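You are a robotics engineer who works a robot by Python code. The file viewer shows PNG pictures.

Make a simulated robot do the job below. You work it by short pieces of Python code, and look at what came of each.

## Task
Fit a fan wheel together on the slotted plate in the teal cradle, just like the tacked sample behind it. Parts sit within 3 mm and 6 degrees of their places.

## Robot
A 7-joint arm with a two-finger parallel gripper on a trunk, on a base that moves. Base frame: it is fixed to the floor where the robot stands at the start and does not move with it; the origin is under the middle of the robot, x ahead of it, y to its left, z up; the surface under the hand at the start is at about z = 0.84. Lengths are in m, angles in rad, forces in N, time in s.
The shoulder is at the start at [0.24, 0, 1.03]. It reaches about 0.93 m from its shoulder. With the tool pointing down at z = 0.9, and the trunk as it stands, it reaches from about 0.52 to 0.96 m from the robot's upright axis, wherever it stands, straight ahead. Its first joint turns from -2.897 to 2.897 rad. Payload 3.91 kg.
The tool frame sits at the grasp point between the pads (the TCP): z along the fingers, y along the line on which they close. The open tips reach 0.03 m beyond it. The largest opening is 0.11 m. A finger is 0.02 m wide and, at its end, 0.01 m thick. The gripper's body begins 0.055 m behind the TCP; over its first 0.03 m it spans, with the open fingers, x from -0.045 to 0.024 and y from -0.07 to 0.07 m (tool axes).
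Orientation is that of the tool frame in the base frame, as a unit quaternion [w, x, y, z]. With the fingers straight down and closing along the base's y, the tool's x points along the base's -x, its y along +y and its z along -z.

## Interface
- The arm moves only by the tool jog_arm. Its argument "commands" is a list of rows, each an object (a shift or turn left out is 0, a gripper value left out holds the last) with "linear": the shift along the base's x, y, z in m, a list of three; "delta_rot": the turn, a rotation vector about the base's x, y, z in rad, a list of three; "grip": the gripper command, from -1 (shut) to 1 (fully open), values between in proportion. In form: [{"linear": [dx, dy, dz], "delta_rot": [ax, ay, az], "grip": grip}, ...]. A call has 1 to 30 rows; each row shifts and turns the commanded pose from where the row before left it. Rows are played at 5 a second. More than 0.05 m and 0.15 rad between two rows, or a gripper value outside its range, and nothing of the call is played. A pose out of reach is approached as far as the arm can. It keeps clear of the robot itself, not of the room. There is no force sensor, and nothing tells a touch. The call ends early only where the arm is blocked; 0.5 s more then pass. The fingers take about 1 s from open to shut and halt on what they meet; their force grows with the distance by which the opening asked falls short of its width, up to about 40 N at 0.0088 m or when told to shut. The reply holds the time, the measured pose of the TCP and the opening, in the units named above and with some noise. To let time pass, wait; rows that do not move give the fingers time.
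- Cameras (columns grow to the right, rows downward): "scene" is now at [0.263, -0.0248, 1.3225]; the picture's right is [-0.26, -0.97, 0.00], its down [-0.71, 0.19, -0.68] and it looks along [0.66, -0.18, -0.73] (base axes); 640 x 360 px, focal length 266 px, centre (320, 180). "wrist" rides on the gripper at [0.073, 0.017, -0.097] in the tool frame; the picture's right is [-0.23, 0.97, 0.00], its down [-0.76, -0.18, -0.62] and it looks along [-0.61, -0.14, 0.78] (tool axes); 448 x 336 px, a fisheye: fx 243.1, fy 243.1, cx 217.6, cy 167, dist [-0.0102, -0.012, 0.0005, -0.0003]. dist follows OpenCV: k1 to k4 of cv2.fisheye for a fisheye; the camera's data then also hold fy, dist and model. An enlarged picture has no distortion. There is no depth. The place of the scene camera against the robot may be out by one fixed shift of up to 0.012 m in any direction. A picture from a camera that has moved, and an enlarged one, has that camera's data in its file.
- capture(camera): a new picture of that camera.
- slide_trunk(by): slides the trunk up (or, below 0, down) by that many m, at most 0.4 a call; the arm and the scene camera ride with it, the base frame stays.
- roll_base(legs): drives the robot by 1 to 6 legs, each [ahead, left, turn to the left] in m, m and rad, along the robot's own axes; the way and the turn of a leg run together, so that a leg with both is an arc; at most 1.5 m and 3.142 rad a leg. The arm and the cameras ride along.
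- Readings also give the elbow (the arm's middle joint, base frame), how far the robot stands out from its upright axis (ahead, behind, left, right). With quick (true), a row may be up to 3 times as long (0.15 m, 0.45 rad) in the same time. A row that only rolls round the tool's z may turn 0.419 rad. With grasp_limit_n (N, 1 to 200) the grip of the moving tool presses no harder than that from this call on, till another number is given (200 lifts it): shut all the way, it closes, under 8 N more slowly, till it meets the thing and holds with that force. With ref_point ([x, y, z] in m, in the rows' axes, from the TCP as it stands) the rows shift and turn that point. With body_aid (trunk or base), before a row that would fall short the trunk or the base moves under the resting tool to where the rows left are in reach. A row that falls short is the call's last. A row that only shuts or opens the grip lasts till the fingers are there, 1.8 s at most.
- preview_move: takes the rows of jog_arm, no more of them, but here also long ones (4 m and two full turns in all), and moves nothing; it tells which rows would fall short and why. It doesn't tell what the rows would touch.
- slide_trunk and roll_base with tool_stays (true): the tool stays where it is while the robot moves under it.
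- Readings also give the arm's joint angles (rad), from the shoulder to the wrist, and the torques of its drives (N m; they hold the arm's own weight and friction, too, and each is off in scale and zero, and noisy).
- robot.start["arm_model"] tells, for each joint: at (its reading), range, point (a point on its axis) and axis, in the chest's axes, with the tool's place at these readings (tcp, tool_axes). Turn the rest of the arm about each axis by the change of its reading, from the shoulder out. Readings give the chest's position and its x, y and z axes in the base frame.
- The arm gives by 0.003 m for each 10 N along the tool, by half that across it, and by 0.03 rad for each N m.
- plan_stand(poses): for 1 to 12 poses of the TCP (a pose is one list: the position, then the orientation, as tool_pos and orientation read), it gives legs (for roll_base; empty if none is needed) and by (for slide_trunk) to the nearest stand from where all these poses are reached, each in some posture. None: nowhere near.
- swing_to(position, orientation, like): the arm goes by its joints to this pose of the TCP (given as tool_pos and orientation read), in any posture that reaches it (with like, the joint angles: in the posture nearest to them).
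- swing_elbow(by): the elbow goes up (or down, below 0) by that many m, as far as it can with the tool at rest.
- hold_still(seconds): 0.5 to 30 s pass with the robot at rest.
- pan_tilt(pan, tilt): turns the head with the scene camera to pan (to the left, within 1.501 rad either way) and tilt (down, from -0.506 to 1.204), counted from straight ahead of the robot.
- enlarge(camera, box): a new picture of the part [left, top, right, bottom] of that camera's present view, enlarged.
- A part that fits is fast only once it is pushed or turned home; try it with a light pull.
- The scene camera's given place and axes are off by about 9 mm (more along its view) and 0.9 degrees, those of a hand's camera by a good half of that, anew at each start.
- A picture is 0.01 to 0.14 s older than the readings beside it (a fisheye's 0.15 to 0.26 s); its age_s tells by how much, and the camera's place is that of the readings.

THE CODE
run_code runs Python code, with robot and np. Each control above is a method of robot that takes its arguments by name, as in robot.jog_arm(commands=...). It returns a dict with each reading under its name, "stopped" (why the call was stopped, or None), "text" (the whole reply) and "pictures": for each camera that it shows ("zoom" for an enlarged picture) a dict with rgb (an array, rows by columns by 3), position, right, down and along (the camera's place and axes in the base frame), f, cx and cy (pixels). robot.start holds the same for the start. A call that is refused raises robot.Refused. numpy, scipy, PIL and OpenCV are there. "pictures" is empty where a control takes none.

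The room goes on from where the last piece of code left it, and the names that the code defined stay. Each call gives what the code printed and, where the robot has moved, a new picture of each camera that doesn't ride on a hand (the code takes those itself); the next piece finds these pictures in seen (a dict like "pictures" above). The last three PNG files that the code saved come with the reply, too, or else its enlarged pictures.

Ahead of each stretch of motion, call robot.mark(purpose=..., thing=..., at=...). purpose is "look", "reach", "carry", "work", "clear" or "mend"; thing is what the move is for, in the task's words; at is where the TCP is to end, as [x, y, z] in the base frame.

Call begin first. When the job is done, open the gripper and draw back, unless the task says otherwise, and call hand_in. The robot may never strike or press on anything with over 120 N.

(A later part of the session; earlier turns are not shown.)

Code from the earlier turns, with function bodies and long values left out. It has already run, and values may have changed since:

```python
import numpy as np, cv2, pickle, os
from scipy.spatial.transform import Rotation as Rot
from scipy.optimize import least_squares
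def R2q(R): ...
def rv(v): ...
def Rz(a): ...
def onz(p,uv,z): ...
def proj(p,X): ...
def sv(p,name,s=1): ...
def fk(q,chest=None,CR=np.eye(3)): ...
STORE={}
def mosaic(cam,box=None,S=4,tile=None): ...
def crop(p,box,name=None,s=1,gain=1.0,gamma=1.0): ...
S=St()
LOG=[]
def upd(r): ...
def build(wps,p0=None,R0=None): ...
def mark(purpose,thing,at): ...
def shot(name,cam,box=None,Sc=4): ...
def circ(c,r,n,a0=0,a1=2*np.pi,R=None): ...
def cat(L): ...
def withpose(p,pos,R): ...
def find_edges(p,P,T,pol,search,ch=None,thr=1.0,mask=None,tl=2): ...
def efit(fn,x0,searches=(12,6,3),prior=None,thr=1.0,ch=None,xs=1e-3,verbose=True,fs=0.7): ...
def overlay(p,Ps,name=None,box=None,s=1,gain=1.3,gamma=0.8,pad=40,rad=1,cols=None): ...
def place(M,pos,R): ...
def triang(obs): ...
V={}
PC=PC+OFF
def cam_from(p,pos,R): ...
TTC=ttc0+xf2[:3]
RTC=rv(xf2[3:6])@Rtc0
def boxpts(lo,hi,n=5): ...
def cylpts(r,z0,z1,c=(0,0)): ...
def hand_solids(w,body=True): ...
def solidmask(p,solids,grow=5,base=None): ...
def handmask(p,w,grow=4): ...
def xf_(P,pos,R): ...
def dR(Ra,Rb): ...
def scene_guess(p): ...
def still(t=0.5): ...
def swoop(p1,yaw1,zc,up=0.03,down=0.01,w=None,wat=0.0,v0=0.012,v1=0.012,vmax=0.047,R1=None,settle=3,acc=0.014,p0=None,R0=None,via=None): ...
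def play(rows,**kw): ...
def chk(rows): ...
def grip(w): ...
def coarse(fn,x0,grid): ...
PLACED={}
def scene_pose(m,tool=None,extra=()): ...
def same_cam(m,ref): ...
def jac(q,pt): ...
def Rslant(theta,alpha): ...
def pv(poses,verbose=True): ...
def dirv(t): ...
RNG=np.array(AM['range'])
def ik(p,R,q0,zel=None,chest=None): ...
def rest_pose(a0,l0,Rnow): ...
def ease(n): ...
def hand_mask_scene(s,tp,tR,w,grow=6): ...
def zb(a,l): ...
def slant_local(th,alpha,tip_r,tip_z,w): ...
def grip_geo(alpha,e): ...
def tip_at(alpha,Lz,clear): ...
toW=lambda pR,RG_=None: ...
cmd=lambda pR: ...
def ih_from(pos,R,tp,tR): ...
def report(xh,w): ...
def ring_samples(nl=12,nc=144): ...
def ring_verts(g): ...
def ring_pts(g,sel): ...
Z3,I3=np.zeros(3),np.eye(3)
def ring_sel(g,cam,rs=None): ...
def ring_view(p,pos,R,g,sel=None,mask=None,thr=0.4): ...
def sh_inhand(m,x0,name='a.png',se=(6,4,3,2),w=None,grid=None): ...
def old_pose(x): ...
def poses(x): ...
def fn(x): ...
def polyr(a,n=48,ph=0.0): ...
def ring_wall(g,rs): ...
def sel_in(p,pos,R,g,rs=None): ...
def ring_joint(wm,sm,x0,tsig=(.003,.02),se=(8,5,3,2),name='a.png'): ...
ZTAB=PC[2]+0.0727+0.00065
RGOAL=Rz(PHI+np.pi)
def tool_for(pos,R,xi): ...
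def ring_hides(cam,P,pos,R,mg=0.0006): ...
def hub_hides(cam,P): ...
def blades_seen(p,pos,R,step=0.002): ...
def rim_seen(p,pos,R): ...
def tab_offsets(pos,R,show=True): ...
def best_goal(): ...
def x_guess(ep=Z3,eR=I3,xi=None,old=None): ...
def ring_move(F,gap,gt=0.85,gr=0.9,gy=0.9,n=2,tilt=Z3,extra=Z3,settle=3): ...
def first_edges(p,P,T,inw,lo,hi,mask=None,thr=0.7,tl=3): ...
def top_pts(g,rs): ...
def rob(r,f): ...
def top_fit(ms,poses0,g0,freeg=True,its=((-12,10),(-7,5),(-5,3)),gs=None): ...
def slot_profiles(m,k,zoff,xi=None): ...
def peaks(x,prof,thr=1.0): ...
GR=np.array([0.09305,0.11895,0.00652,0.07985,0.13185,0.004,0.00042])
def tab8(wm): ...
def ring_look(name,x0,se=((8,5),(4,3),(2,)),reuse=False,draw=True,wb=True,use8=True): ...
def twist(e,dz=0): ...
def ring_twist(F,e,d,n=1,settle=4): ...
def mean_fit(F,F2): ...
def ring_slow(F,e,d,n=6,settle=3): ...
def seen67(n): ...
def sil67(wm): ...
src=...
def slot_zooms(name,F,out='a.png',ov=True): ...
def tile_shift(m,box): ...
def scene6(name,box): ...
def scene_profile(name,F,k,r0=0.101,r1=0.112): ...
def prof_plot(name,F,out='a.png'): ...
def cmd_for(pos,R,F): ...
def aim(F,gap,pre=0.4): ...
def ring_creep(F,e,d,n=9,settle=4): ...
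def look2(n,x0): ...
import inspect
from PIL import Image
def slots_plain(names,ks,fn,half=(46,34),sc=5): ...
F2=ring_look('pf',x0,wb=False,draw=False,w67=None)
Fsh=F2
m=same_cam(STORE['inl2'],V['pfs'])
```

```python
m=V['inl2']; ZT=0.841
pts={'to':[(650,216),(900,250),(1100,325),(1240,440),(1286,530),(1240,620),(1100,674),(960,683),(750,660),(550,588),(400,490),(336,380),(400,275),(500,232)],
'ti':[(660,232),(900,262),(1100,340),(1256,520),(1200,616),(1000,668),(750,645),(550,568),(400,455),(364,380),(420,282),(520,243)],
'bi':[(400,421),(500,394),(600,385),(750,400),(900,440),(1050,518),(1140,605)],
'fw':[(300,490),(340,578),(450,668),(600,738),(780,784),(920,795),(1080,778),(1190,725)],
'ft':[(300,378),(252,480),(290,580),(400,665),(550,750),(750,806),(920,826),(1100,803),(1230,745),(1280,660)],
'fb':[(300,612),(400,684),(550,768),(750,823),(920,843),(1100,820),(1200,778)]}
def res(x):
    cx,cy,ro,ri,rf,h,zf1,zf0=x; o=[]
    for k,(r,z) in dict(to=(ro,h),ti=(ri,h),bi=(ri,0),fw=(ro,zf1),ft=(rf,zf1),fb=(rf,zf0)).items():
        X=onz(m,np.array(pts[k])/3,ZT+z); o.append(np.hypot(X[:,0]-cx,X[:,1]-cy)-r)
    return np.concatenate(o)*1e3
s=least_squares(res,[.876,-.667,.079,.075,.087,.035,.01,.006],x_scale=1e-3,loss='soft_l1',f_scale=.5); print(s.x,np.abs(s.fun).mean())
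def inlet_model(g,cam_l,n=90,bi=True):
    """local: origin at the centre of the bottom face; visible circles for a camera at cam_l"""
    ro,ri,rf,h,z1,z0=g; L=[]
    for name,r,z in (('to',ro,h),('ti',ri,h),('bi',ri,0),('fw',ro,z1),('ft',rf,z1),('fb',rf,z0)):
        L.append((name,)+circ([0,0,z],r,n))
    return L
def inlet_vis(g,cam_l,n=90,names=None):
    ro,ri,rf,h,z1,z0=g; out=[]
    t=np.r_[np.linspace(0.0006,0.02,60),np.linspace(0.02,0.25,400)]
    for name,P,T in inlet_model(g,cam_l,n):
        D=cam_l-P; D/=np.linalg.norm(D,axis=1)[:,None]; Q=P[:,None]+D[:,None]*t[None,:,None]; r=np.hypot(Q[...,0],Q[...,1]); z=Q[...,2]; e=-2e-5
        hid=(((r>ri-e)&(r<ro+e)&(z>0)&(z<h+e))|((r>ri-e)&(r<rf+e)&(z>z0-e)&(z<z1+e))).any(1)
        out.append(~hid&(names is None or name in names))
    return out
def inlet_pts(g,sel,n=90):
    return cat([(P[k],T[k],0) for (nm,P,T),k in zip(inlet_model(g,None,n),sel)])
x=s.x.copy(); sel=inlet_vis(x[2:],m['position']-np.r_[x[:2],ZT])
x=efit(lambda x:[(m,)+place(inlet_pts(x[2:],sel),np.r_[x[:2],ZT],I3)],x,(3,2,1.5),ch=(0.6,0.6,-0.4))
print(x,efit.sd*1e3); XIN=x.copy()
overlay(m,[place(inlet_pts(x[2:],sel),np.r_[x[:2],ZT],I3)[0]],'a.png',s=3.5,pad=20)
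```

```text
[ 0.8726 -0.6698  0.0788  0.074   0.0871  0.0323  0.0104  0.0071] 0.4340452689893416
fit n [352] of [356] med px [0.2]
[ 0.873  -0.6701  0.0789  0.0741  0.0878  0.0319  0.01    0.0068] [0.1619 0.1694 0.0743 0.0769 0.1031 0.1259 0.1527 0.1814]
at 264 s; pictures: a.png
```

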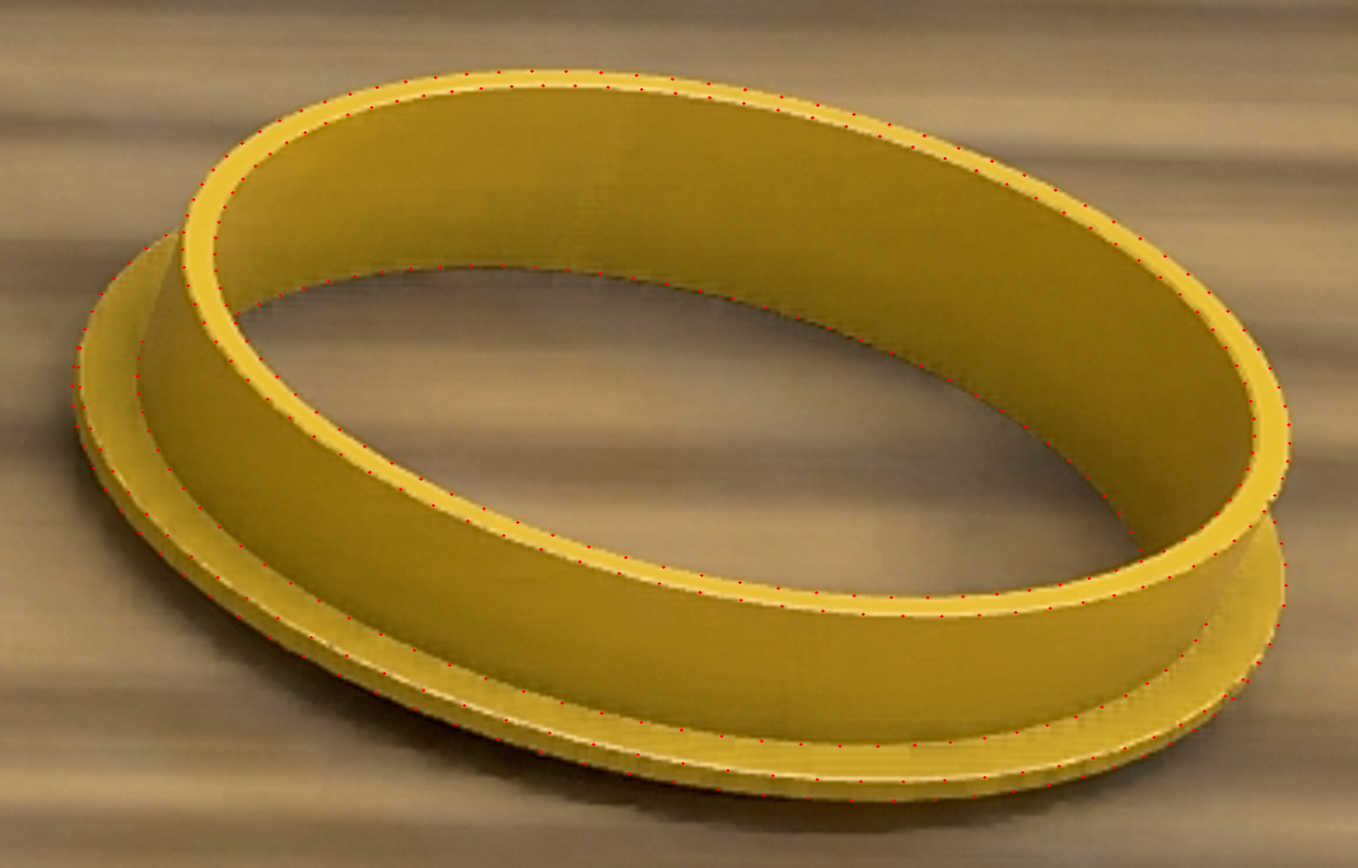

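```python
GI=XIN[2:].copy(); CI=np.r_[XIN[:2],ZT]
r=robot.capture(camera='scene'); sc=same_cam(r['pictures']['scene'],V['pfs'])
un=dirv(-17.2)[:2]; vn=np.array([-un[1],un[0]])
uvs=lambda X:np.c_[X[:,:2]@un,X[:,:2]@vn,X[:,2]]
print('edge',uvs(onz(sc,[(250,260),(630,270),(640,235),(530,84)],ZT)))
print('foot',uvs(onz(sc,[(472,336),(478,345),(500,325)],0.0)))
print('wheel',uvs(PC[None]),'inlet',uvs(CI[None]))
sv(r['pictures']['scene'],'a.png',2.4)
print([ (l['time_s'],l['width']) for l in LOG if l['width']<0.01][:10])
def Rpinch(theta): return Rslant(theta,0)
for th in (135,150,163,180):
    pa=CI+dirv(th)*0.0765+[0,0,0.041]; pb=np.r_[PC[:2],0.971]+dirv(207.8)*0.0765
    poses=[list(map(float,p))+R2q(R) for p,R in ((pa,Rpinch(th)),(pa+[0,0,.12],Rpinch(th)),(pb,Rpinch(207.8)),(pb+[0,0,.05],Rpinch(207.8)))]
    print(th,robot.plan_stand(poses=poses)['text'])
```

```text
edge [[ 0.4818  0.1967  0.841 ]
 [ 0.4855 -0.5182  0.841 ]
 [ 0.5634 -0.5963  0.841 ]
 [ 1.2132 -0.6963  0.841 ]]
foot [[ 0.5707 -0.6023  0.    ]
 [ 0.5369 -0.6158  0.    ]
 [ 0.6192 -0.7438  0.    ]]
wheel [[0.667  0.0822 0.8684]] inlet [[ 1.0322 -0.382   0.841 ]]
[(62.3, 0.0048), (65.4, 0.0048), (66.3, 0.0048), (67.2, 0.0048), (68.3, 0.0048), (73.3, 0.0048), (76.8, 0.0048), (77.7, 0.0048), (78.6, 0.0048), (79.7, 0.0048)]
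135 legs: [[0.15, -0.3, 0.0]]
by: 0.0
150 legs: [[0.15, -0.3, 0.0]]
by: 0.0
163 legs: [[0.15, -0.3, 0.0]]
by: 0.0
180 legs: [[0.15, -0.3, 0.0]]
by: 0.0
at 264 s; pictures: scene, a.png
```

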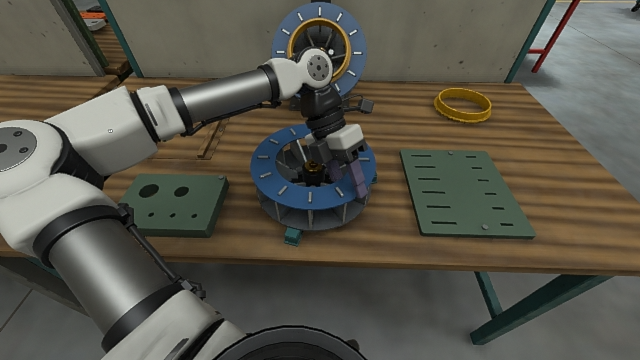

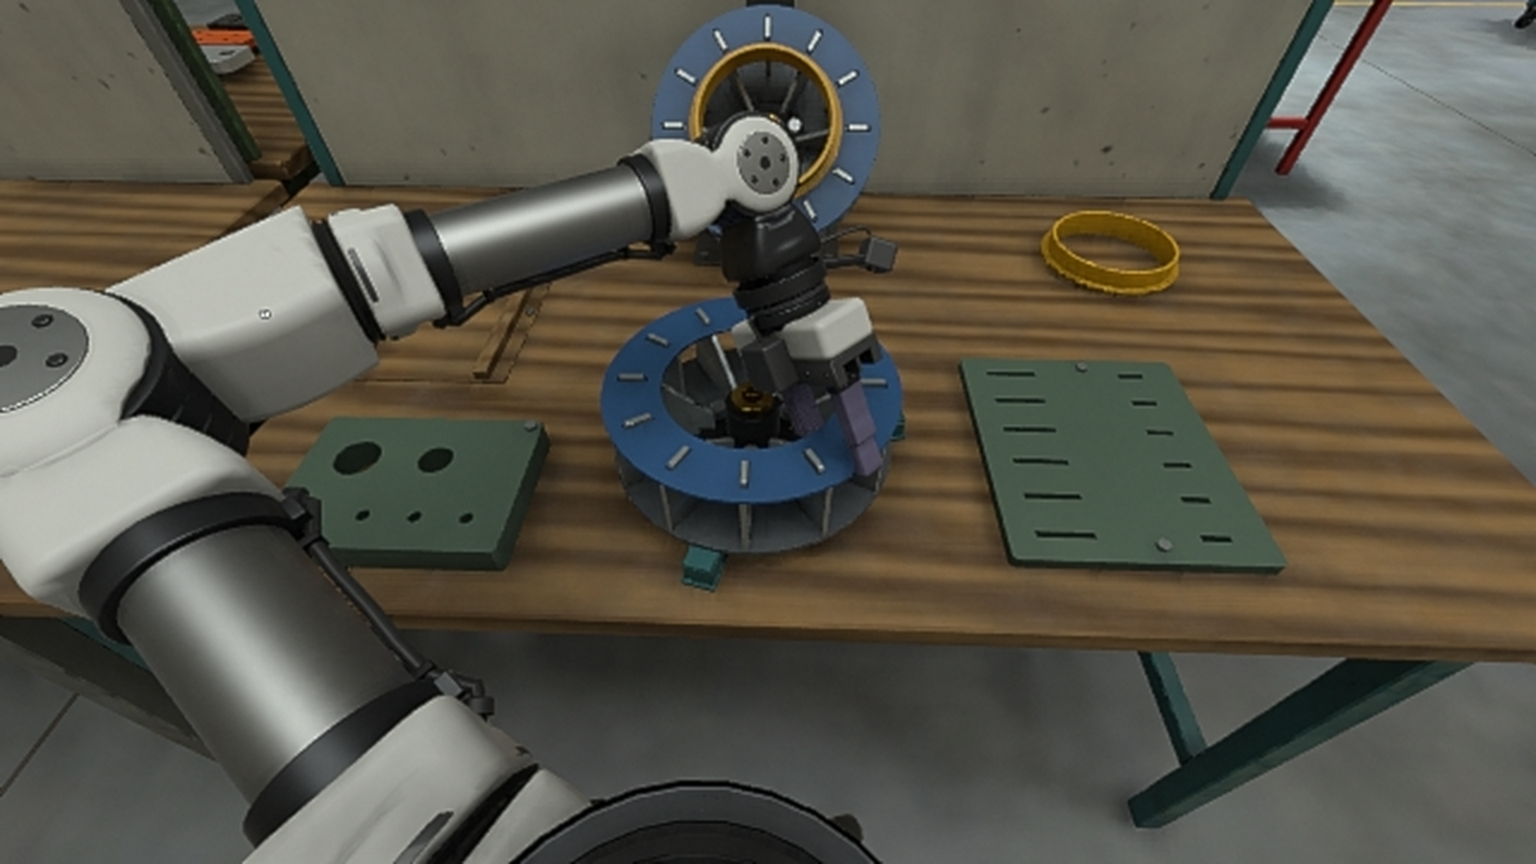

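```python
w=mosaic('wrist',[230,0,448,260],S=4)
c0=circ([0,0,0],0.34,60)[0]; c1=circ([0.02,-0.25,0],0.34,60)[0]
overlay(w,[c0,c1,np.array([[0,0,z] for z in np.linspace(0,1,21)])],'a.png',[0,0,w['rgb'].shape[1],w['rgb'].shape[0]],1.2,1.6,0.8,rad=2)
print([k for k in STORE])
```

```text
['s0', 'w0', 'w1', 's1', 's2', 'w2', 's3', 'w2b', 'f0', 'f1', 'w3', 'w4', 'w5', 's5', 'h1w', 'h1s', 'h2w', 'h2s', 'h3w', 'h3s', 'h4w', 'h4s', 'p1', 's6', 'p2', 's7', 'p3w', 'p3s', 'p3h', 'p4w', 'p4s', 'p4h', 'p5w', 'p5h', 'p6', 's8', 'p7w', 'p7s', 'p7h', 'p8w', 'p8h', 'p9', 's9', 'p10w', 'p10s', 'p10h', 'p11w', 'p11h', 'b1', 's10', 'b2w', 'b2s', 'b3w', 'b3s', 'r0', 'r0h', 'L8aw', 'L8as', 'L8ah', 'L8bw', 'L8bs', 'L8bh', 'L8cw', 'L8cs', 'L8ch', 'L8dw', 'L8ds', 'L8dh', 'r_L1', 'L10aw', 'L10as', 'L10ah', 'L10bw', 'L10bh', 'L10bs', 'L10dw', 'L10dh', 'L10ds', 'r_L2', 'L0aw', 'L0ah', 'L0as', 'L0xw', 'L0xh', 'L0xs', 'L0dw', 'L0dh', 'L0ds', 'r_L5', 'L4aw', 'L4ah', 'L4as', 'L4bw', 'L4bh', 'L4bs', 'L4dw', 'L4dh', 'L4ds', 'r_L3', 'L6aw', 'L6ah', 'L6as', 'L6dw', 'L6dh', 'L6ds', 'r_L4', 'L2aw', 'L2ah', 'L2as', 'L2bw', 'L2bh', 'L2bs', 'L2cw', 'L2ch', 'L2cs', 'L2dw', 'L2dh', 'L2ds', 'L2rel', 'r_S5', 'S7aw', 'S7ah', 'S7as', 'S7dw', 'S7dh', 'S7ds', 'r_S4', 'S3aw', 'S3ah', 'S3as', 'S3bw', 'S3bh', 'S3bs', 'S3cw', 'S3ch', 'S3cs', 'S3dw', 'S3dh', 'S3ds', 'r_S3', 'S9aw', 'S9ah', 'S9as', 'S9dw', 'S9dh', 'S9ds', 'r_S2', 'S5aw', 'S5ah', 'S5as', 'S5bw', 'S5bh', 'S5bs', 'S5dw', 'S5dh', 'S5ds', 'r_S1', 'chk5', 'S11aw', 'S11ah', 'S11as', 'S11bw', 'S11bh', 'S11bs', 'S11dw', 'S11dh', 'S11ds', 'r_S0', 'S1aw', 'S1ah', 'S1as', 'S1bw', 'S1bh', 'S1bs', 'S1dw', 'S1dh', 'S1ds', 'shr1', 'smp2', 'inl1', 'sh_w', 'sh_s', 'all12', 'sh_g', 'sh_l', 'sh_ls', 'sh_l2', 'pl_l', 'left1', 'sh_d', 'sh_ds', 'pl_d', 'sl_w', 'sl_s', 'sl_w2', 'sl_w3',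 'sl_w4', 'sl_w5', 'sl_s5', 'pl_e', 'pw1', 'ps1', 'p1w', 'p1s', 'p2w', 'p2s', 'p2h', 'p2h7', 'p2w6', 'p5s', 'p6w', 'p6s', 'p8s', 'p9w', 'p9s', 'paw', 'pas', 'pbw', 'pbs', 'pcw', 'pcs', 'pdw', 'pds', 'pew', 'pes', 'pfw', 'pfs', 'inl2']
at 264 s; pictures: a.png
```

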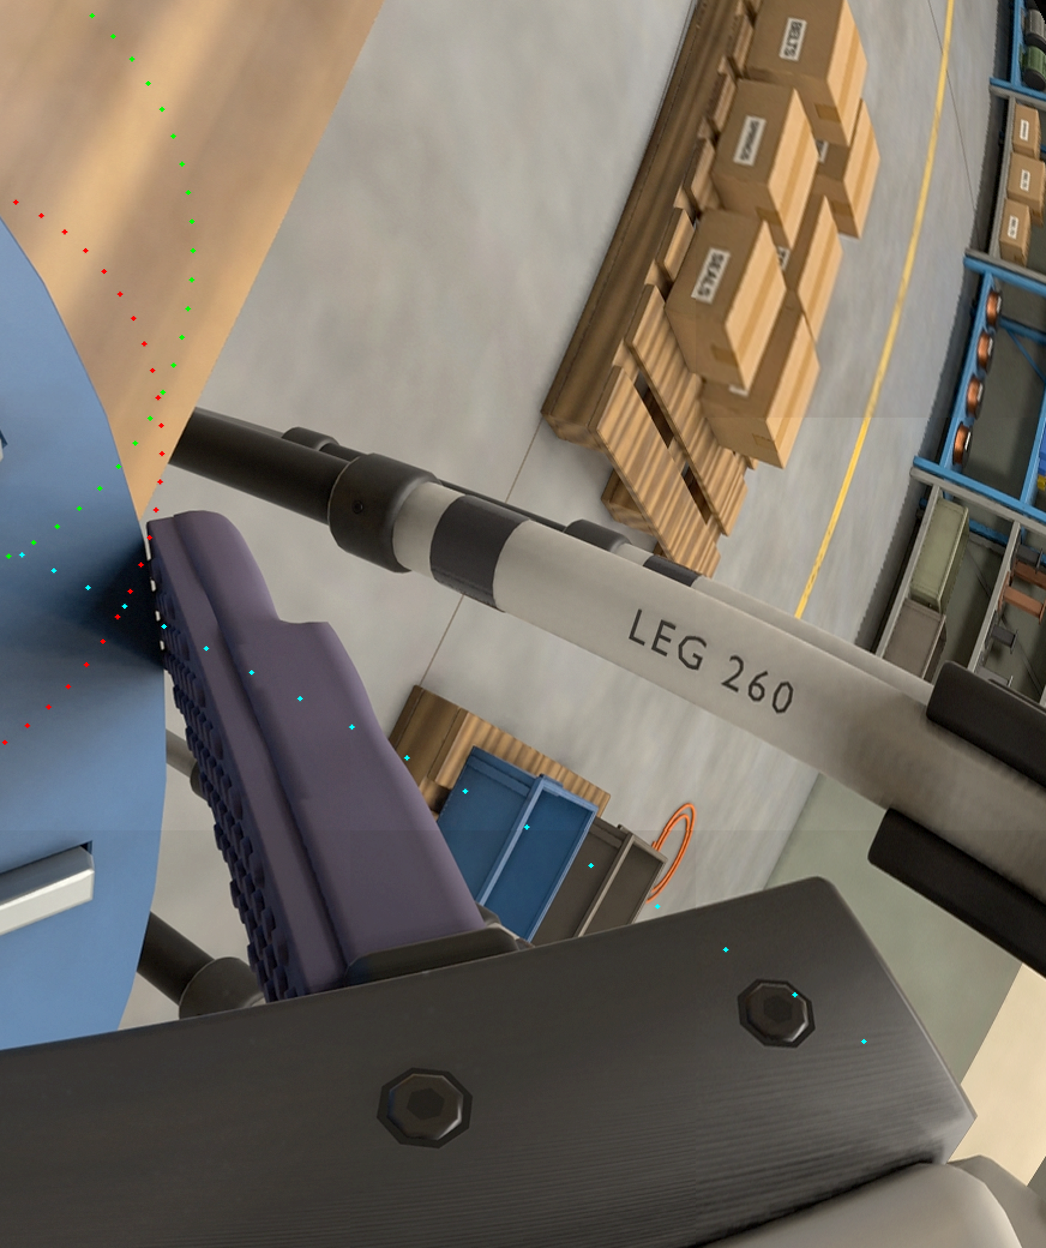

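```python
def to_robot(p,R,b):
    Rb=Rz(b[2]); return Rb.T@(np.array(p)-[b[0],b[1],0]),Rb.T@R
print(RNG.T)
for u0,v0 in ((0.06,-0.2),(0.06,-0.25),(0.07,-0.3)):
    b=np.r_[u0*un+v0*vn,np.radians(-17.2)]; print('stand',b)
    q=S.q.copy()
    for nm,p,R,ze in (('pre',CI+dirv(168)*0.0765+[0,0,0.15],Rpinch(168),1.17),('pick',CI+dirv(168)*0.0765+[0,0,0.041],Rpinch(168),1.12),('place',np.r_[PC[:2],0.971]+dirv(207.8)*0.0765,Rpinch(207.8),1.15)):
        pp,RR=to_robot(p,R,b); q,e,el=ik(pp,RR,q,ze); print('  ',nm,q.round(2),round(e,5),el,pp)
```

```text
[[-2.8623 -1.1519 -2.5656  0.0349 -2.8623 -2.0071 -3.002 ]
 [ 2.8623  2.1642  2.5656  2.5656  2.8623  2.0071  3.002 ]]
stand [-0.0018 -0.2088 -0.3002]
   pre [0.01 2.03 2.23 0.67 0.79 1.57 0.96] 1e-05 [ 0.5718 -0.0304  1.17  ] [ 0.896  -0.1889  0.991 ]
   pick [-0.09  1.87  2.06  0.85  1.02  1.43  0.84] 0.0 [0.5901 0.0014 1.12  ] [ 0.896  -0.1889  0.882 ]
   place [-1.76  1.89  1.33  2.12  1.17  1.61  0.38] 0.0 [0.2098 0.3398 1.15  ] [0.5529 0.2281 0.971 ]
stand [-0.0166 -0.2566 -0.3002]
   pre [-0.16  2.01  2.03  0.8   0.95  1.59  0.94] 1e-05 [0.5725 0.021  1.17  ] [ 0.896  -0.1389  0.991 ]
   pick [-0.23  1.86  1.97  0.95  1.1   1.43  0.85] 0.0 [0.587  0.0463 1.12  ] [ 0.896  -0.1389  0.882 ]
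   place [-1.8   1.89  1.37  2.02  1.19  1.61  0.53] 0.0 [0.1972 0.3385 1.15  ] [0.5529 0.2781 0.971 ]
stand [-0.0218 -0.3073 -0.3002]
   pre [-0.33  2.    1.87  0.95  1.05  1.59  0.92] 0.0 [0.5646 0.0752 1.17  ] [ 0.886  -0.0889  0.991 ]
   pick [-0.37  1.85  1.89  1.07  1.17  1.44  0.85] 0.0 [0.5767 0.0958 1.12  ] [ 0.886  -0.0889  0.882 ]
   place [-1.84  1.9   1.4   1.92  1.21  1.61  0.67] 0.0 [0.1822 0.3362 1.15  ] [0.5429 0.3281 0.971 ]
at 264 s; pictures: none, as the robot has not moved
```

```python
zt=S.cR[:,2].copy(); p0=S.cp.copy(); R0=S.cR.copy()
pT=np.array([0.66,-0.14,1.045]); RT=Rpinch(185.2)
rows=grip(0.055)+[{'linear':[0,0,0]}]
# retreat along the fingers, then blend to the travel pose
a=p0+[0,0,0.0012]
wps=[dict(p=a-zt*d,n=1) for d in (0.005,0.016,0.032,0.050)]
b=a-zt*0.050; c=b-zt*0.035; e=Rot.from_matrix(RT@R0.T).as_rotvec()
N=6
for i in range(1,N+1):
    t=1-(1-i/N)**1.3; f=i/N
    wp=dict(p=(1-t)**2*b+2*t*(1-t)*c+t*t*pT,R=rv(e*f)@R0,n=1)
    if i>=3: wp['w']=0.024
    wps.append(wp)
r2,_,_=build(wps); rows+=r2+[{'linear':[0,0,0]}]*2
print(np.linalg.norm(e),[round(np.linalg.norm(r.get('linear',[0])),3) for r in rows])
if chk(rows):
    mark('clear','blue cover ring',pT); play(rows)
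    m=scene6('shd',[236,112,390,248]); crop(m,[0,0,m['rgb'].shape[1],m['rgb'].shape[0]],'a.png',1.5,1.4,0.85)
```

```text
0.6701356394942225 [np.float64(0.0), np.float64(0.0), np.float64(0.006), np.float64(0.011), np.float64(0.016), np.float64(0.018), np.float64(0.015), np.float64(0.016), np.float64(0.016), np.float64(0.015), np.float64(0.014), np.float64(0.01), np.float64(0.0), np.float64(0.0)]
14 rows: every row is in reach
t 268.2 stop None pos [ 0.6608 -0.1417  1.0456] err_mm [ 0.8 -1.7  0.6] yaw 95.35 rot_err_deg [0.15 0.17 0.15] w 0.0236
   q [-0.696  1.993  1.297  1.829  1.087  1.707  0.251] tau [ 0.25 14.18 -8.15 -3.85 -0.2  -0.15 -0.05] elbow [0.5117, 0.1852, 1.184] chest [0.1398, -0.0011, 1.0303] base [-0.0024, 0.0004, 0.002]
at 268 s; pictures: scene, a.png
```

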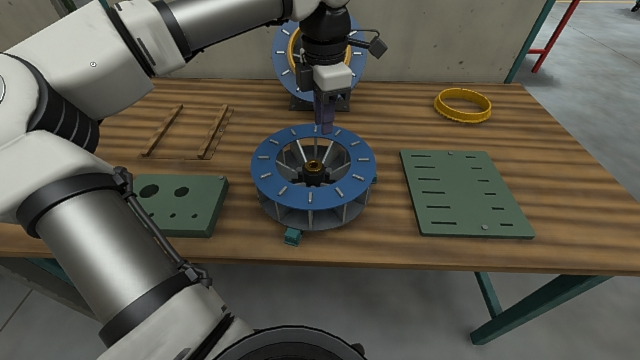

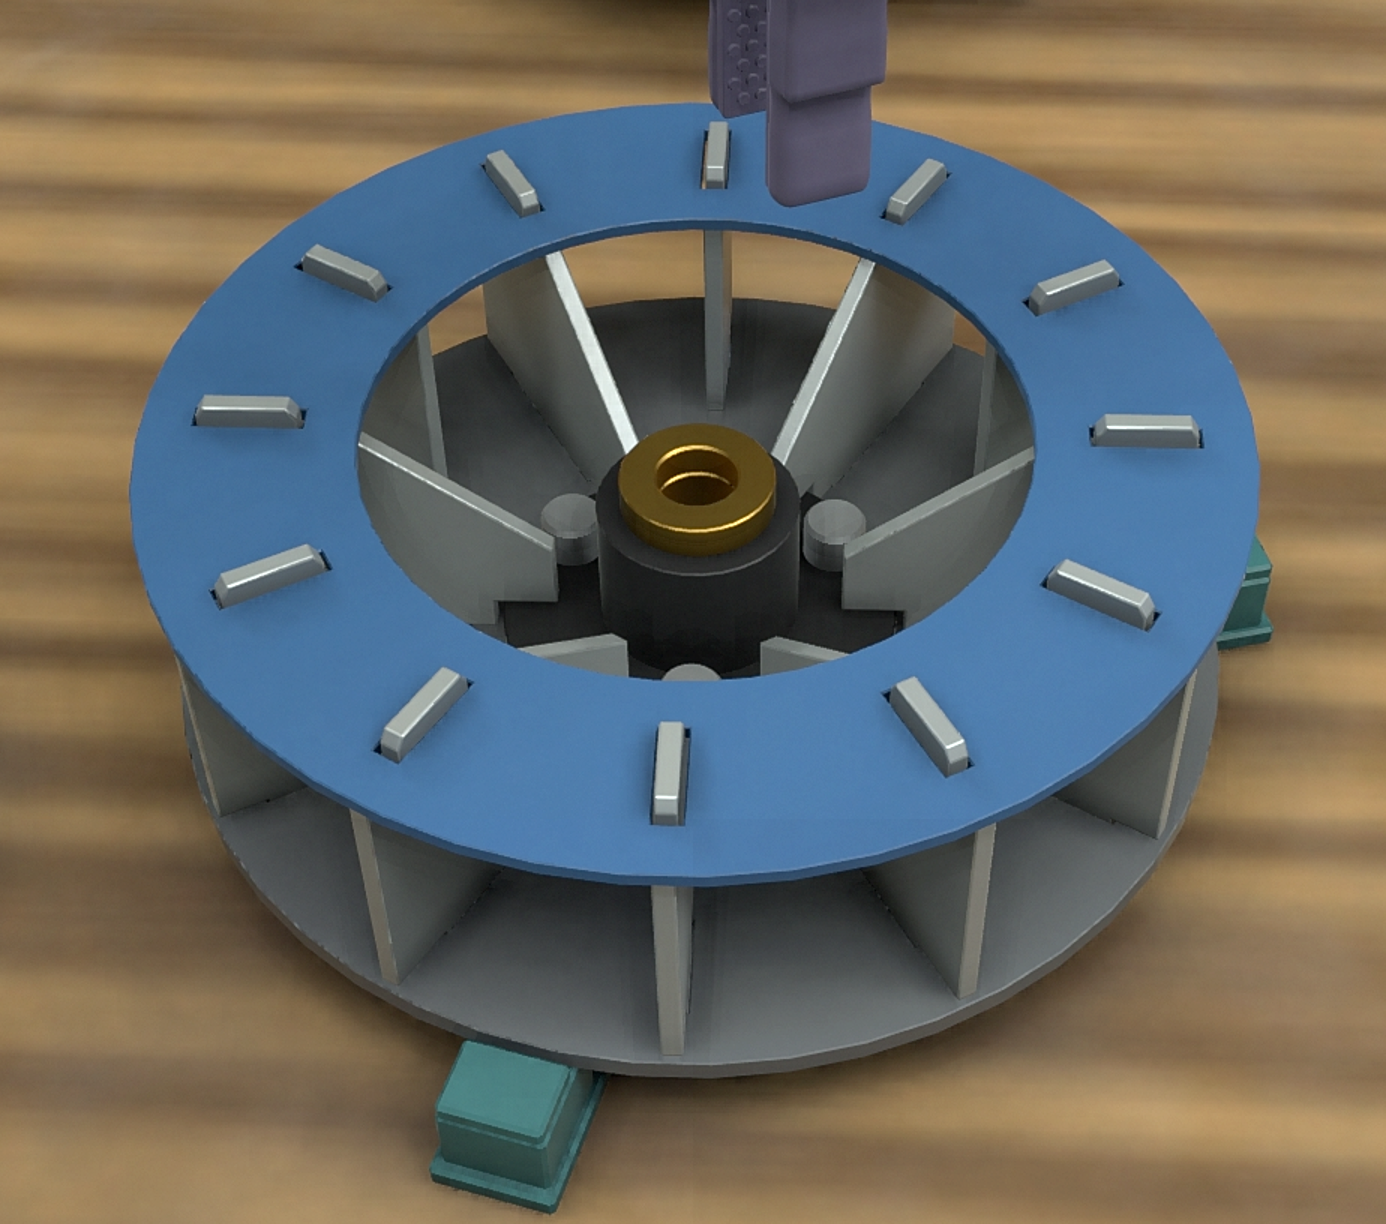

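```python
w=shot('shdw','wrist',[0,0,448,300],4)
crop(w,[0,0,w['rgb'].shape[1],w['rgb'].shape[0]],'a.png',0.85,1.5,0.85)
m=STORE['smp2']; print(m['rgb'].shape); crop(m,[0,0,m['rgb'].shape[1],m['rgb'].shape[0]],'b.png',1500/m['rgb'].shape[1],1.4,0.85)
print(GR, ZTAB, Fsh['pos'], dR(Fsh['R'],RGOAL), np.degrees(Rot.from_matrix(RGOAL).as_rotvec()))
```

```text
(690, 660, 3)
[0.093  0.119  0.0065 0.0799 0.1318 0.004  0.0004] 0.9417316033460509 [ 0.6613 -0.1182  0.9373] [0.0914 0.0751 0.0921] [  -0.    -0.  -167.2]
at 268 s; pictures: a.png, b.png
```

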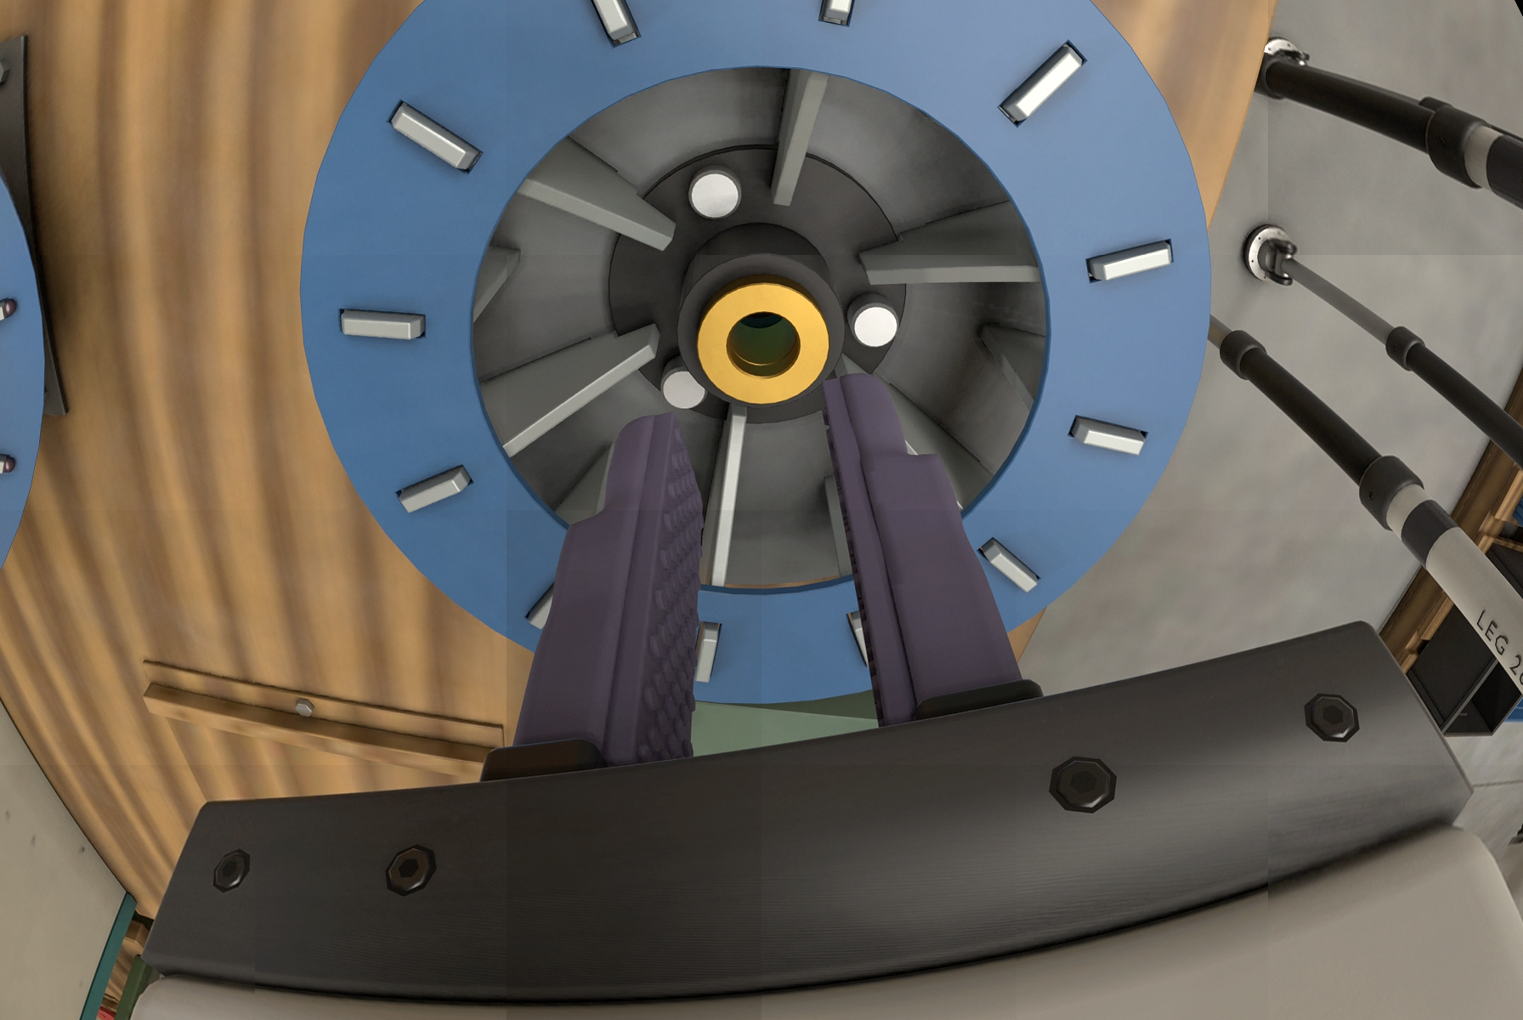

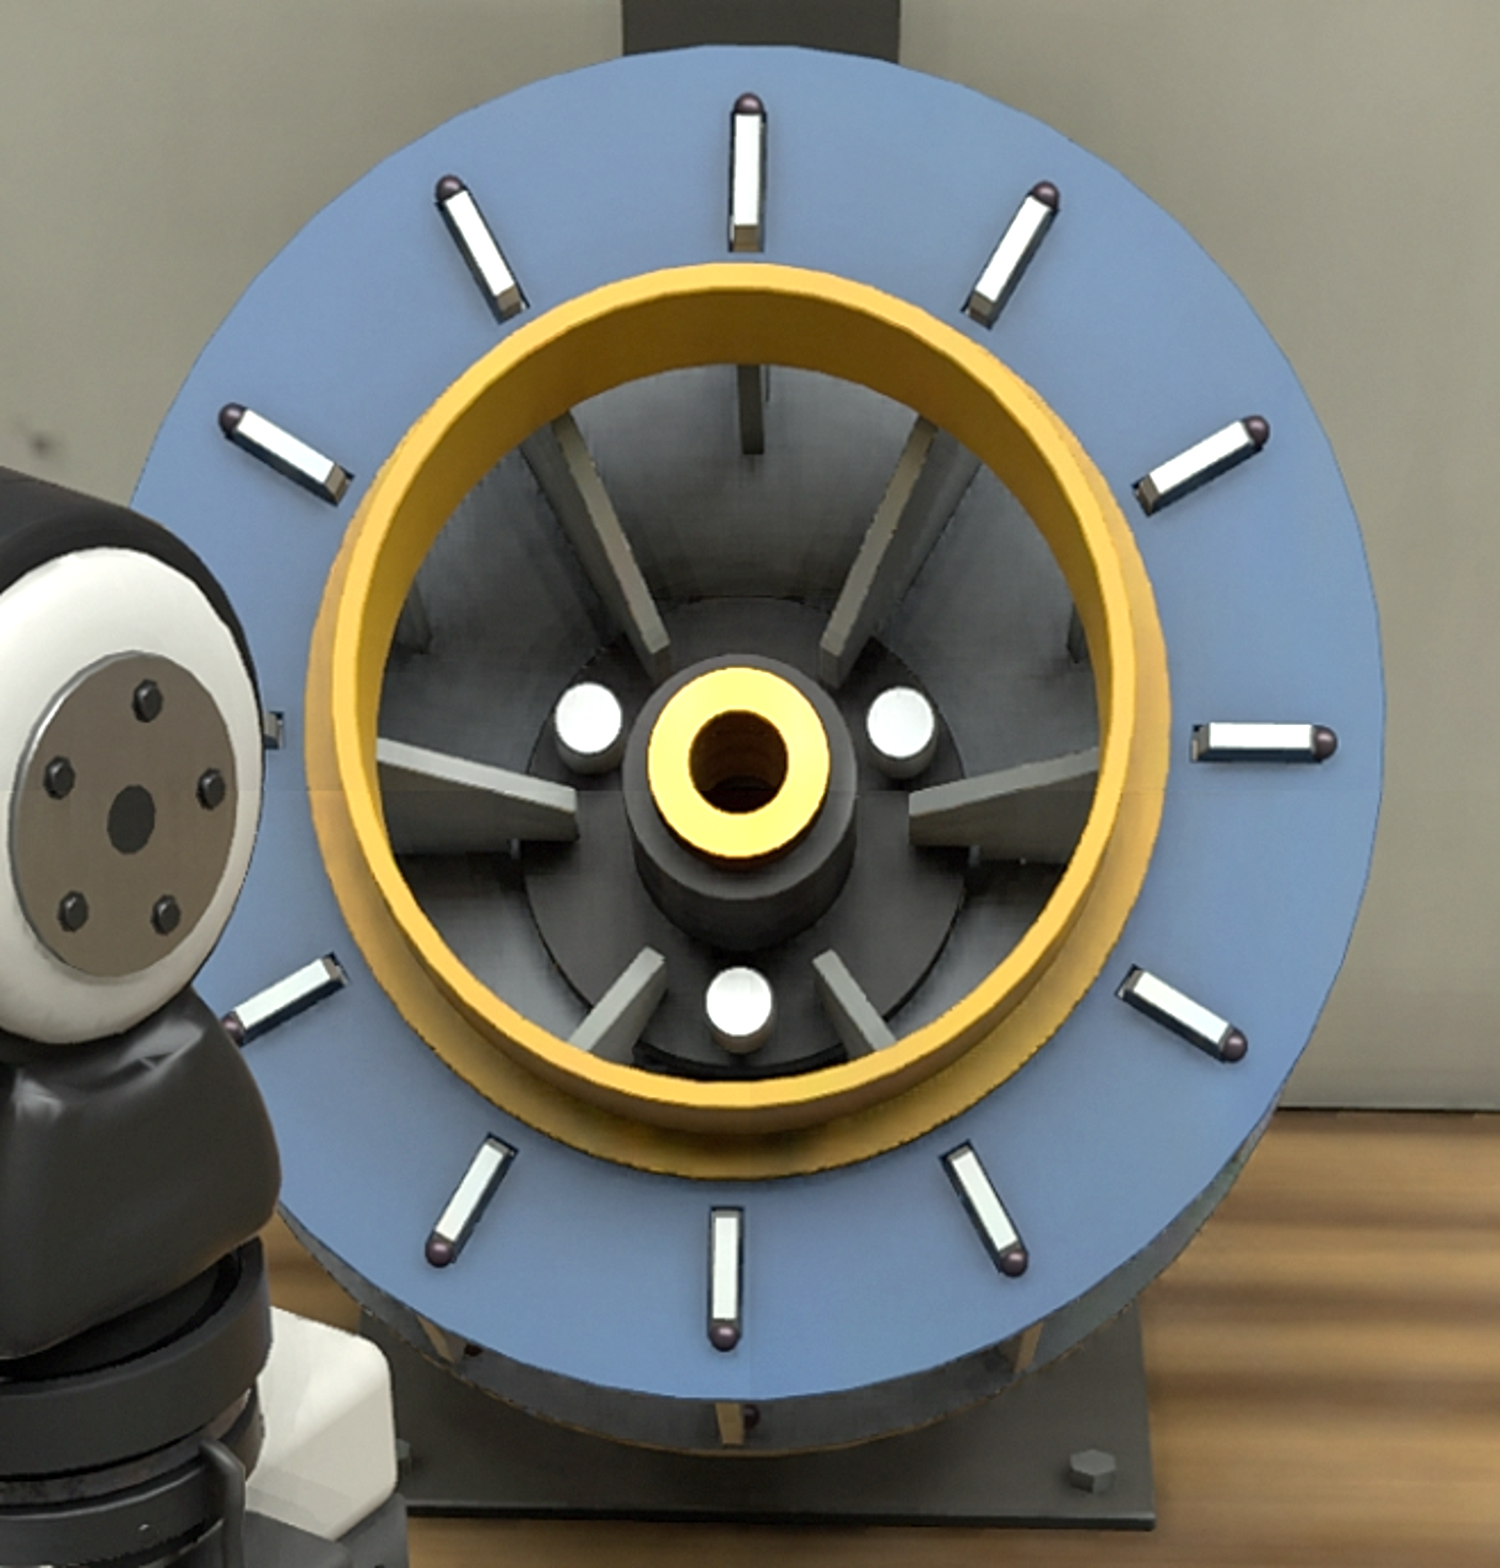

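```python
sd_=scene_pose(STORE['shd'],extra=[cylpts(0.133,0.933,0.938,PC[:2])]); V['shd']=sd_
def tab_solids():
    out=[]
    for k in range(12):
        bp,bR=PLACED[k][1]; out.append(xf_(boxpts([0.094,-0.0025,0.068],[0.118,0.0025,0.073],2),bp,bR))
    return out
TABS=tab_solids()
def sh_view(p,pos,R,mask):
    return ring_view(p,pos,R,GR,sel_in(p,pos,R,GR),mask)
wq=cam_from(STORE['shdw'],S.cp+[0.0017,0,-0.0005],S.cR); mw=handmask(withpose(wq,TTC,RTC),S.w,6)&solidmask(wq,TABS,3)
ms=solidmask(sd_,TABS+[xf_(P,S.cp,S.cR) for P in hand_solids(S.w)],3)
p0_,R0_=Fsh['pos'].copy(),RGOAL.copy()
sw=sel_in(wq,p0_,R0_,GR); ss_=sel_in(sd_,p0_,R0_,GR)
def fn(x):
    pos,R=p0_+x[:3],rv(x[3:6])@R0_
    return [ring_view(cam_from(wq,S.cp+x[6:9],rv(x[9:12])@S.cR),pos,R,GR,sw,mw),ring_view(sd_,pos,R,GR,ss_,ms)]
x=efit(fn,np.r_[np.zeros(6),0.0017,0,-0.0005,0,0,0],(10,6,3,2))
SHP,SHR=p0_+x[:3],rv(x[3:6])@R0_
print('shroud',SHP,(SHP-np.r_[PC[:2],ZTAB])*1e3,np.degrees(x[3:6]),'tool err',x[6:9]*1e3,np.degrees(x[9:]),efit.sd*1e3)
tab_offsets(SHP,SHR)
wf=cam_from(wq,S.cp+x[6:9],rv(x[9:12])@S.cR); V['shdw']=wf
P,T=circ([0,0,0],GR[3],720); Pw,Tw,_=place((P,T,0),SHP,SHR)
e=find_edges(wf,Pw,Tw,np.zeros(720),4,ch=(-1,0,1),mask=mw,tl=1)
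X=(onz(wf,e[0],SHP[2])-SHP); rr=np.hypot(X[:,0],X[:,1])*1e3; an=np.degrees(np.arctan2(X[:,1],X[:,0]))%360
img=np.full((500,1500,3),255,np.uint8)
for a_,r_,ok in zip(an,rr,e[2]):
    if ok: cv2.circle(img,(int(a_*4+30),int(250-(r_-80)*200)),2,(0,0,0),-1)
for r_ in (79,79.5,80,80.5): cv2.line(img,(0,int(250-(r_-80)*200)),(1500,int(250-(r_-80)*200)),(255,0,0),1)
Image.fromarray(img).save('a.png')
```

```text
fit n [44] of [57] med px [0.06]
fit n [256, 283] of [582, 648] med px [0.42, 0.21]
shroud [ 0.6611 -0.1185  0.9375] [-0.3942  0.2279 -4.2619] [-0.0063  0.0863 -0.1689] tool err [ 1.9944  1.3751 -0.0459] [-0.1543  0.3214 -0.3231] [0.1809 0.0606 0.1801 0.7234 0.766  1.5048 0.1882 0.1408 0.189  1.0996 1.1332 1.5623]
k       [ 0.  1.  2.  3.  4.  5.  6.  7.  8.  9. 10. 11.]
tab r   [ 0.28 -0.13  0.45  0.21 -0.52 -0.22 -0.48 -0.3   0.19  0.56  0.36  0.21]
tab t   [ 0.52 -0.06  0.04  0.6   0.43  0.17  0.77  0.82  0.69  0.64  0.24  0.15]
gap z   [-8.4 -8.3 -8.2 -8.4 -8.2 -8.2 -8.2 -8.2 -8.3 -8.3 -8.3 -8.4]
at 268 s; pictures: a.png
```

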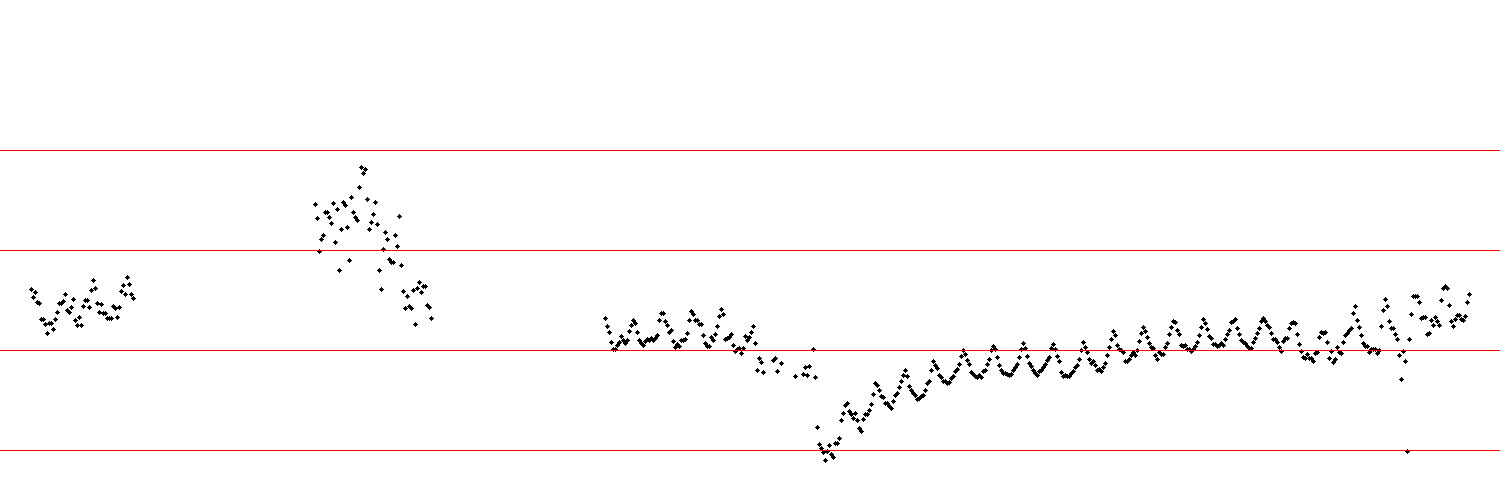

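```python
pg=CI+dirv(168)*0.0765+[0,0,0.0415]
mark('reach','yellow inlet ring',pg)
b0=np.array(S.r['robot x, y, heading']); cp0,cR0=S.cp.copy(),S.cR.copy()
r=robot.roll_base(legs=[[0.022,-0.257,-0.302]]); upd(r); print(r['text'])
b1=np.array(r['robot x, y, heading'])
Rb=Rz(b1[2]-b0[2]); cp1=Rb@(cp0-np.r_[b0[:2],0])+np.r_[b1[:2],0]; cR1=Rb@cR0
print('predicted',cp1,'read',S.pos,dR(S.R,cR1))
```

```text
time_s: 270.9
tool_pos: [0.5721, -0.5847, 1.0454]
orientation: [0.0, -0.631, 0.776, 0.001]
width: 0.0236
joint angles: [-0.698, 1.993, 1.297, 1.831, 1.089, 1.707, 0.251]
joint torques: [-0.32, 13.21, -8.25, -3.61, -0.21, -0.24, -0.04]
elbow: [0.5207, -0.2346, 1.1829]
trunk travel left (down, up): [-0.544, 0.138]
robot x, y, heading: [-0.0172, -0.2562, -0.293]
stands out: [0.718, 0.34, 0.34, 0.34]
chest position: [0.1177, -0.2973, 1.0306]
chest axes: [[0.9557, -0.2942, 0.0], [0.2942, 0.9557, -0.0002], [0.0001, 0.0002, 1.0]]
head pan, tilt: [-0.262, 0.826]
predicted [ 0.5758 -0.5831  1.045 ] read [ 0.5721 -0.5847  1.0454] [ 0.0889  0.0723 -0.0656]
at 271 s; pictures: scene
```

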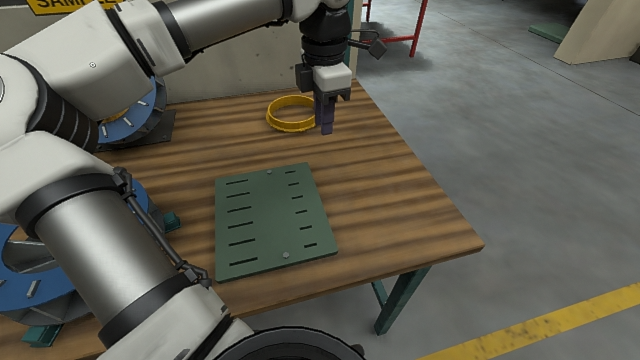

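```python
CH=np.array(S.r['chest position']); hd=np.arctan2(S.r['chest axes'][0][1],S.r['chest axes'][0][0]); CRb=Rz(hd)
S.cp=CRb@(cp0-np.array([0.1398,0,1.0296]))+np.r_[CH[:2],1.0296]; S.cR=CRb@cR0; S.yaw+=np.degrees(hd)
print(S.cp,S.pos,dR(S.R,S.cR),S.yaw)
m=scene_guess(scene6('inl3',[250,84,340,142])); m['mask']=solidmask(m,[xf_(P,S.cp,S.cR) for P in hand_solids(S.w)]+[xf_(boxpts([-.05,-.075,-.13],[.03,.075,-.055]),S.cp,S.cR)],8)
sel=inlet_vis(GI,m['position']-CI)
fn=lambda x:[(m,)+place(inlet_pts(GI,sel),x[:3],I3)]
x=coarse(fn,CI,{0:np.arange(-.02,.021,.002),1:np.arange(-.02,.021,.002)})
x=efit(lambda x:fn(np.r_[x,ZT]),x[:2],(4,3,2),ch=(0.6,0.6,-0.4)); print(x,CI); CI2=np.r_[x,ZT]
overlay(m,[fn(CI2)[0][1]],'a.png',s=3,pad=30)
print(triang([(V['inl2'],proj(V['inl2'],CI)),(m,proj(m,CI2))]))
```

```text
[ 0.5737 -0.5842  1.045 ] [ 0.5721 -0.5847  1.0454] [0.089  0.0722 0.1425] 78.08968826785679
fit n [238] of [360] med px [0.18]
[ 0.8731 -0.6707] [ 0.873  -0.6701  0.841 ]
(array([ 0.8742, -0.6713,  0.8402]), [2.452019742151207e-05, 2.4520197421303235e-05])
at 271 s; pictures: a.png
```

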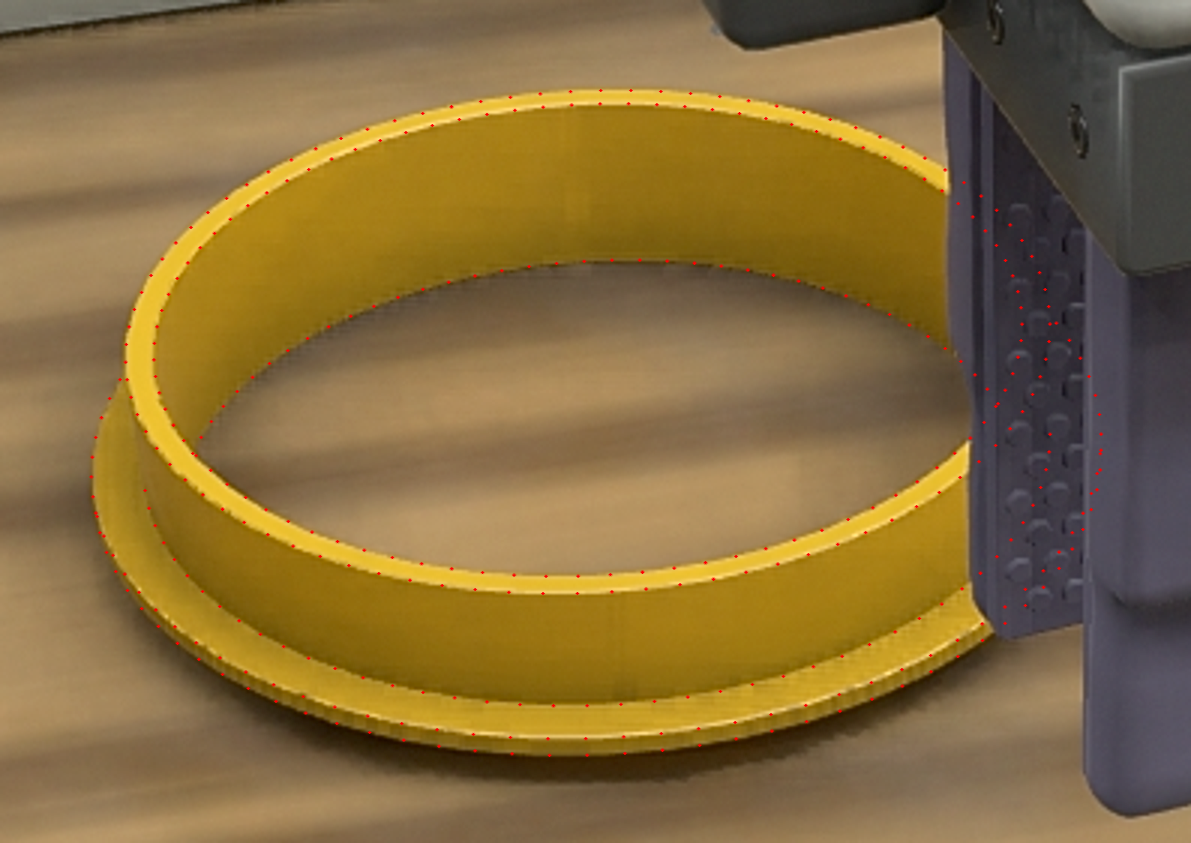

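```python
CI=np.array([0.8735,-0.6708,0.8408]); THI=168.0
pg=CI+dirv(THI)*0.0765+[0,0,0.0415]; pre=pg+[0,0,0.032]
p0=S.cp.copy(); c=np.r_[pre[:2],p0[2]-0.03]; t=np.linspace(0,1,400)[:,None]
Pp=(1-t)**2*p0+2*t*(1-t)*c+t*t*pre; s=np.r_[0,np.cumsum(np.linalg.norm(np.diff(Pp,axis=0),axis=1))]
v=np.array([.02,.038,.047,.047,.047,.042,.033,.022,.012]); v*=s[-1]/v.sum(); print(v)
e=Rot.from_matrix(Rpinch(THI)@S.cR.T).as_rotvec()
rows,_,_=build([dict(p=np.array([np.interp(x,s,Pp[:,i]) for i in range(3)]),R=rv(e*x/s[-1])@S.cR,n=1) for x in np.cumsum(v)]+[dict(n=4)])
if chk(rows):
    play(rows)
    w=shot('in1w','wrist',[0,0,448,300],4); crop(w,[0,0,w['rgb'].shape[1],w['rgb'].shape[0]],'a.png',0.85,1.5,0.85)
    m=scene6('in1s',[250,76,350,142]); crop(m,[0,0,m['rgb'].shape[1],m['rgb'].shape[0]],'b.png',2,1.4,0.85)
```

```text
[0.0189 0.036  0.0445 0.0445 0.0445 0.0397 0.0312 0.0208 0.0114]
13 rows: every row is in reach
t 273.6 stop None pos [ 0.7964 -0.6571  0.9142] err_mm [-2.3 -2.2 -0.1] yaw 78.23 rot_err_deg [0.09 0.07 0.23] w 0.0236
   q [-0.25   1.749  1.632  0.92   1.393  1.632  0.806] tau [ 0.06 22.74 -7.05 -1.77 -0.19 -0.08 -0.03] elbow [0.5653, -0.3805, 1.0932] chest [0.1176, -0.2978, 1.0306] base [-0.0172, -0.2566, -0.293]
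at 274 s; pictures: scene, a.png, b.png
```

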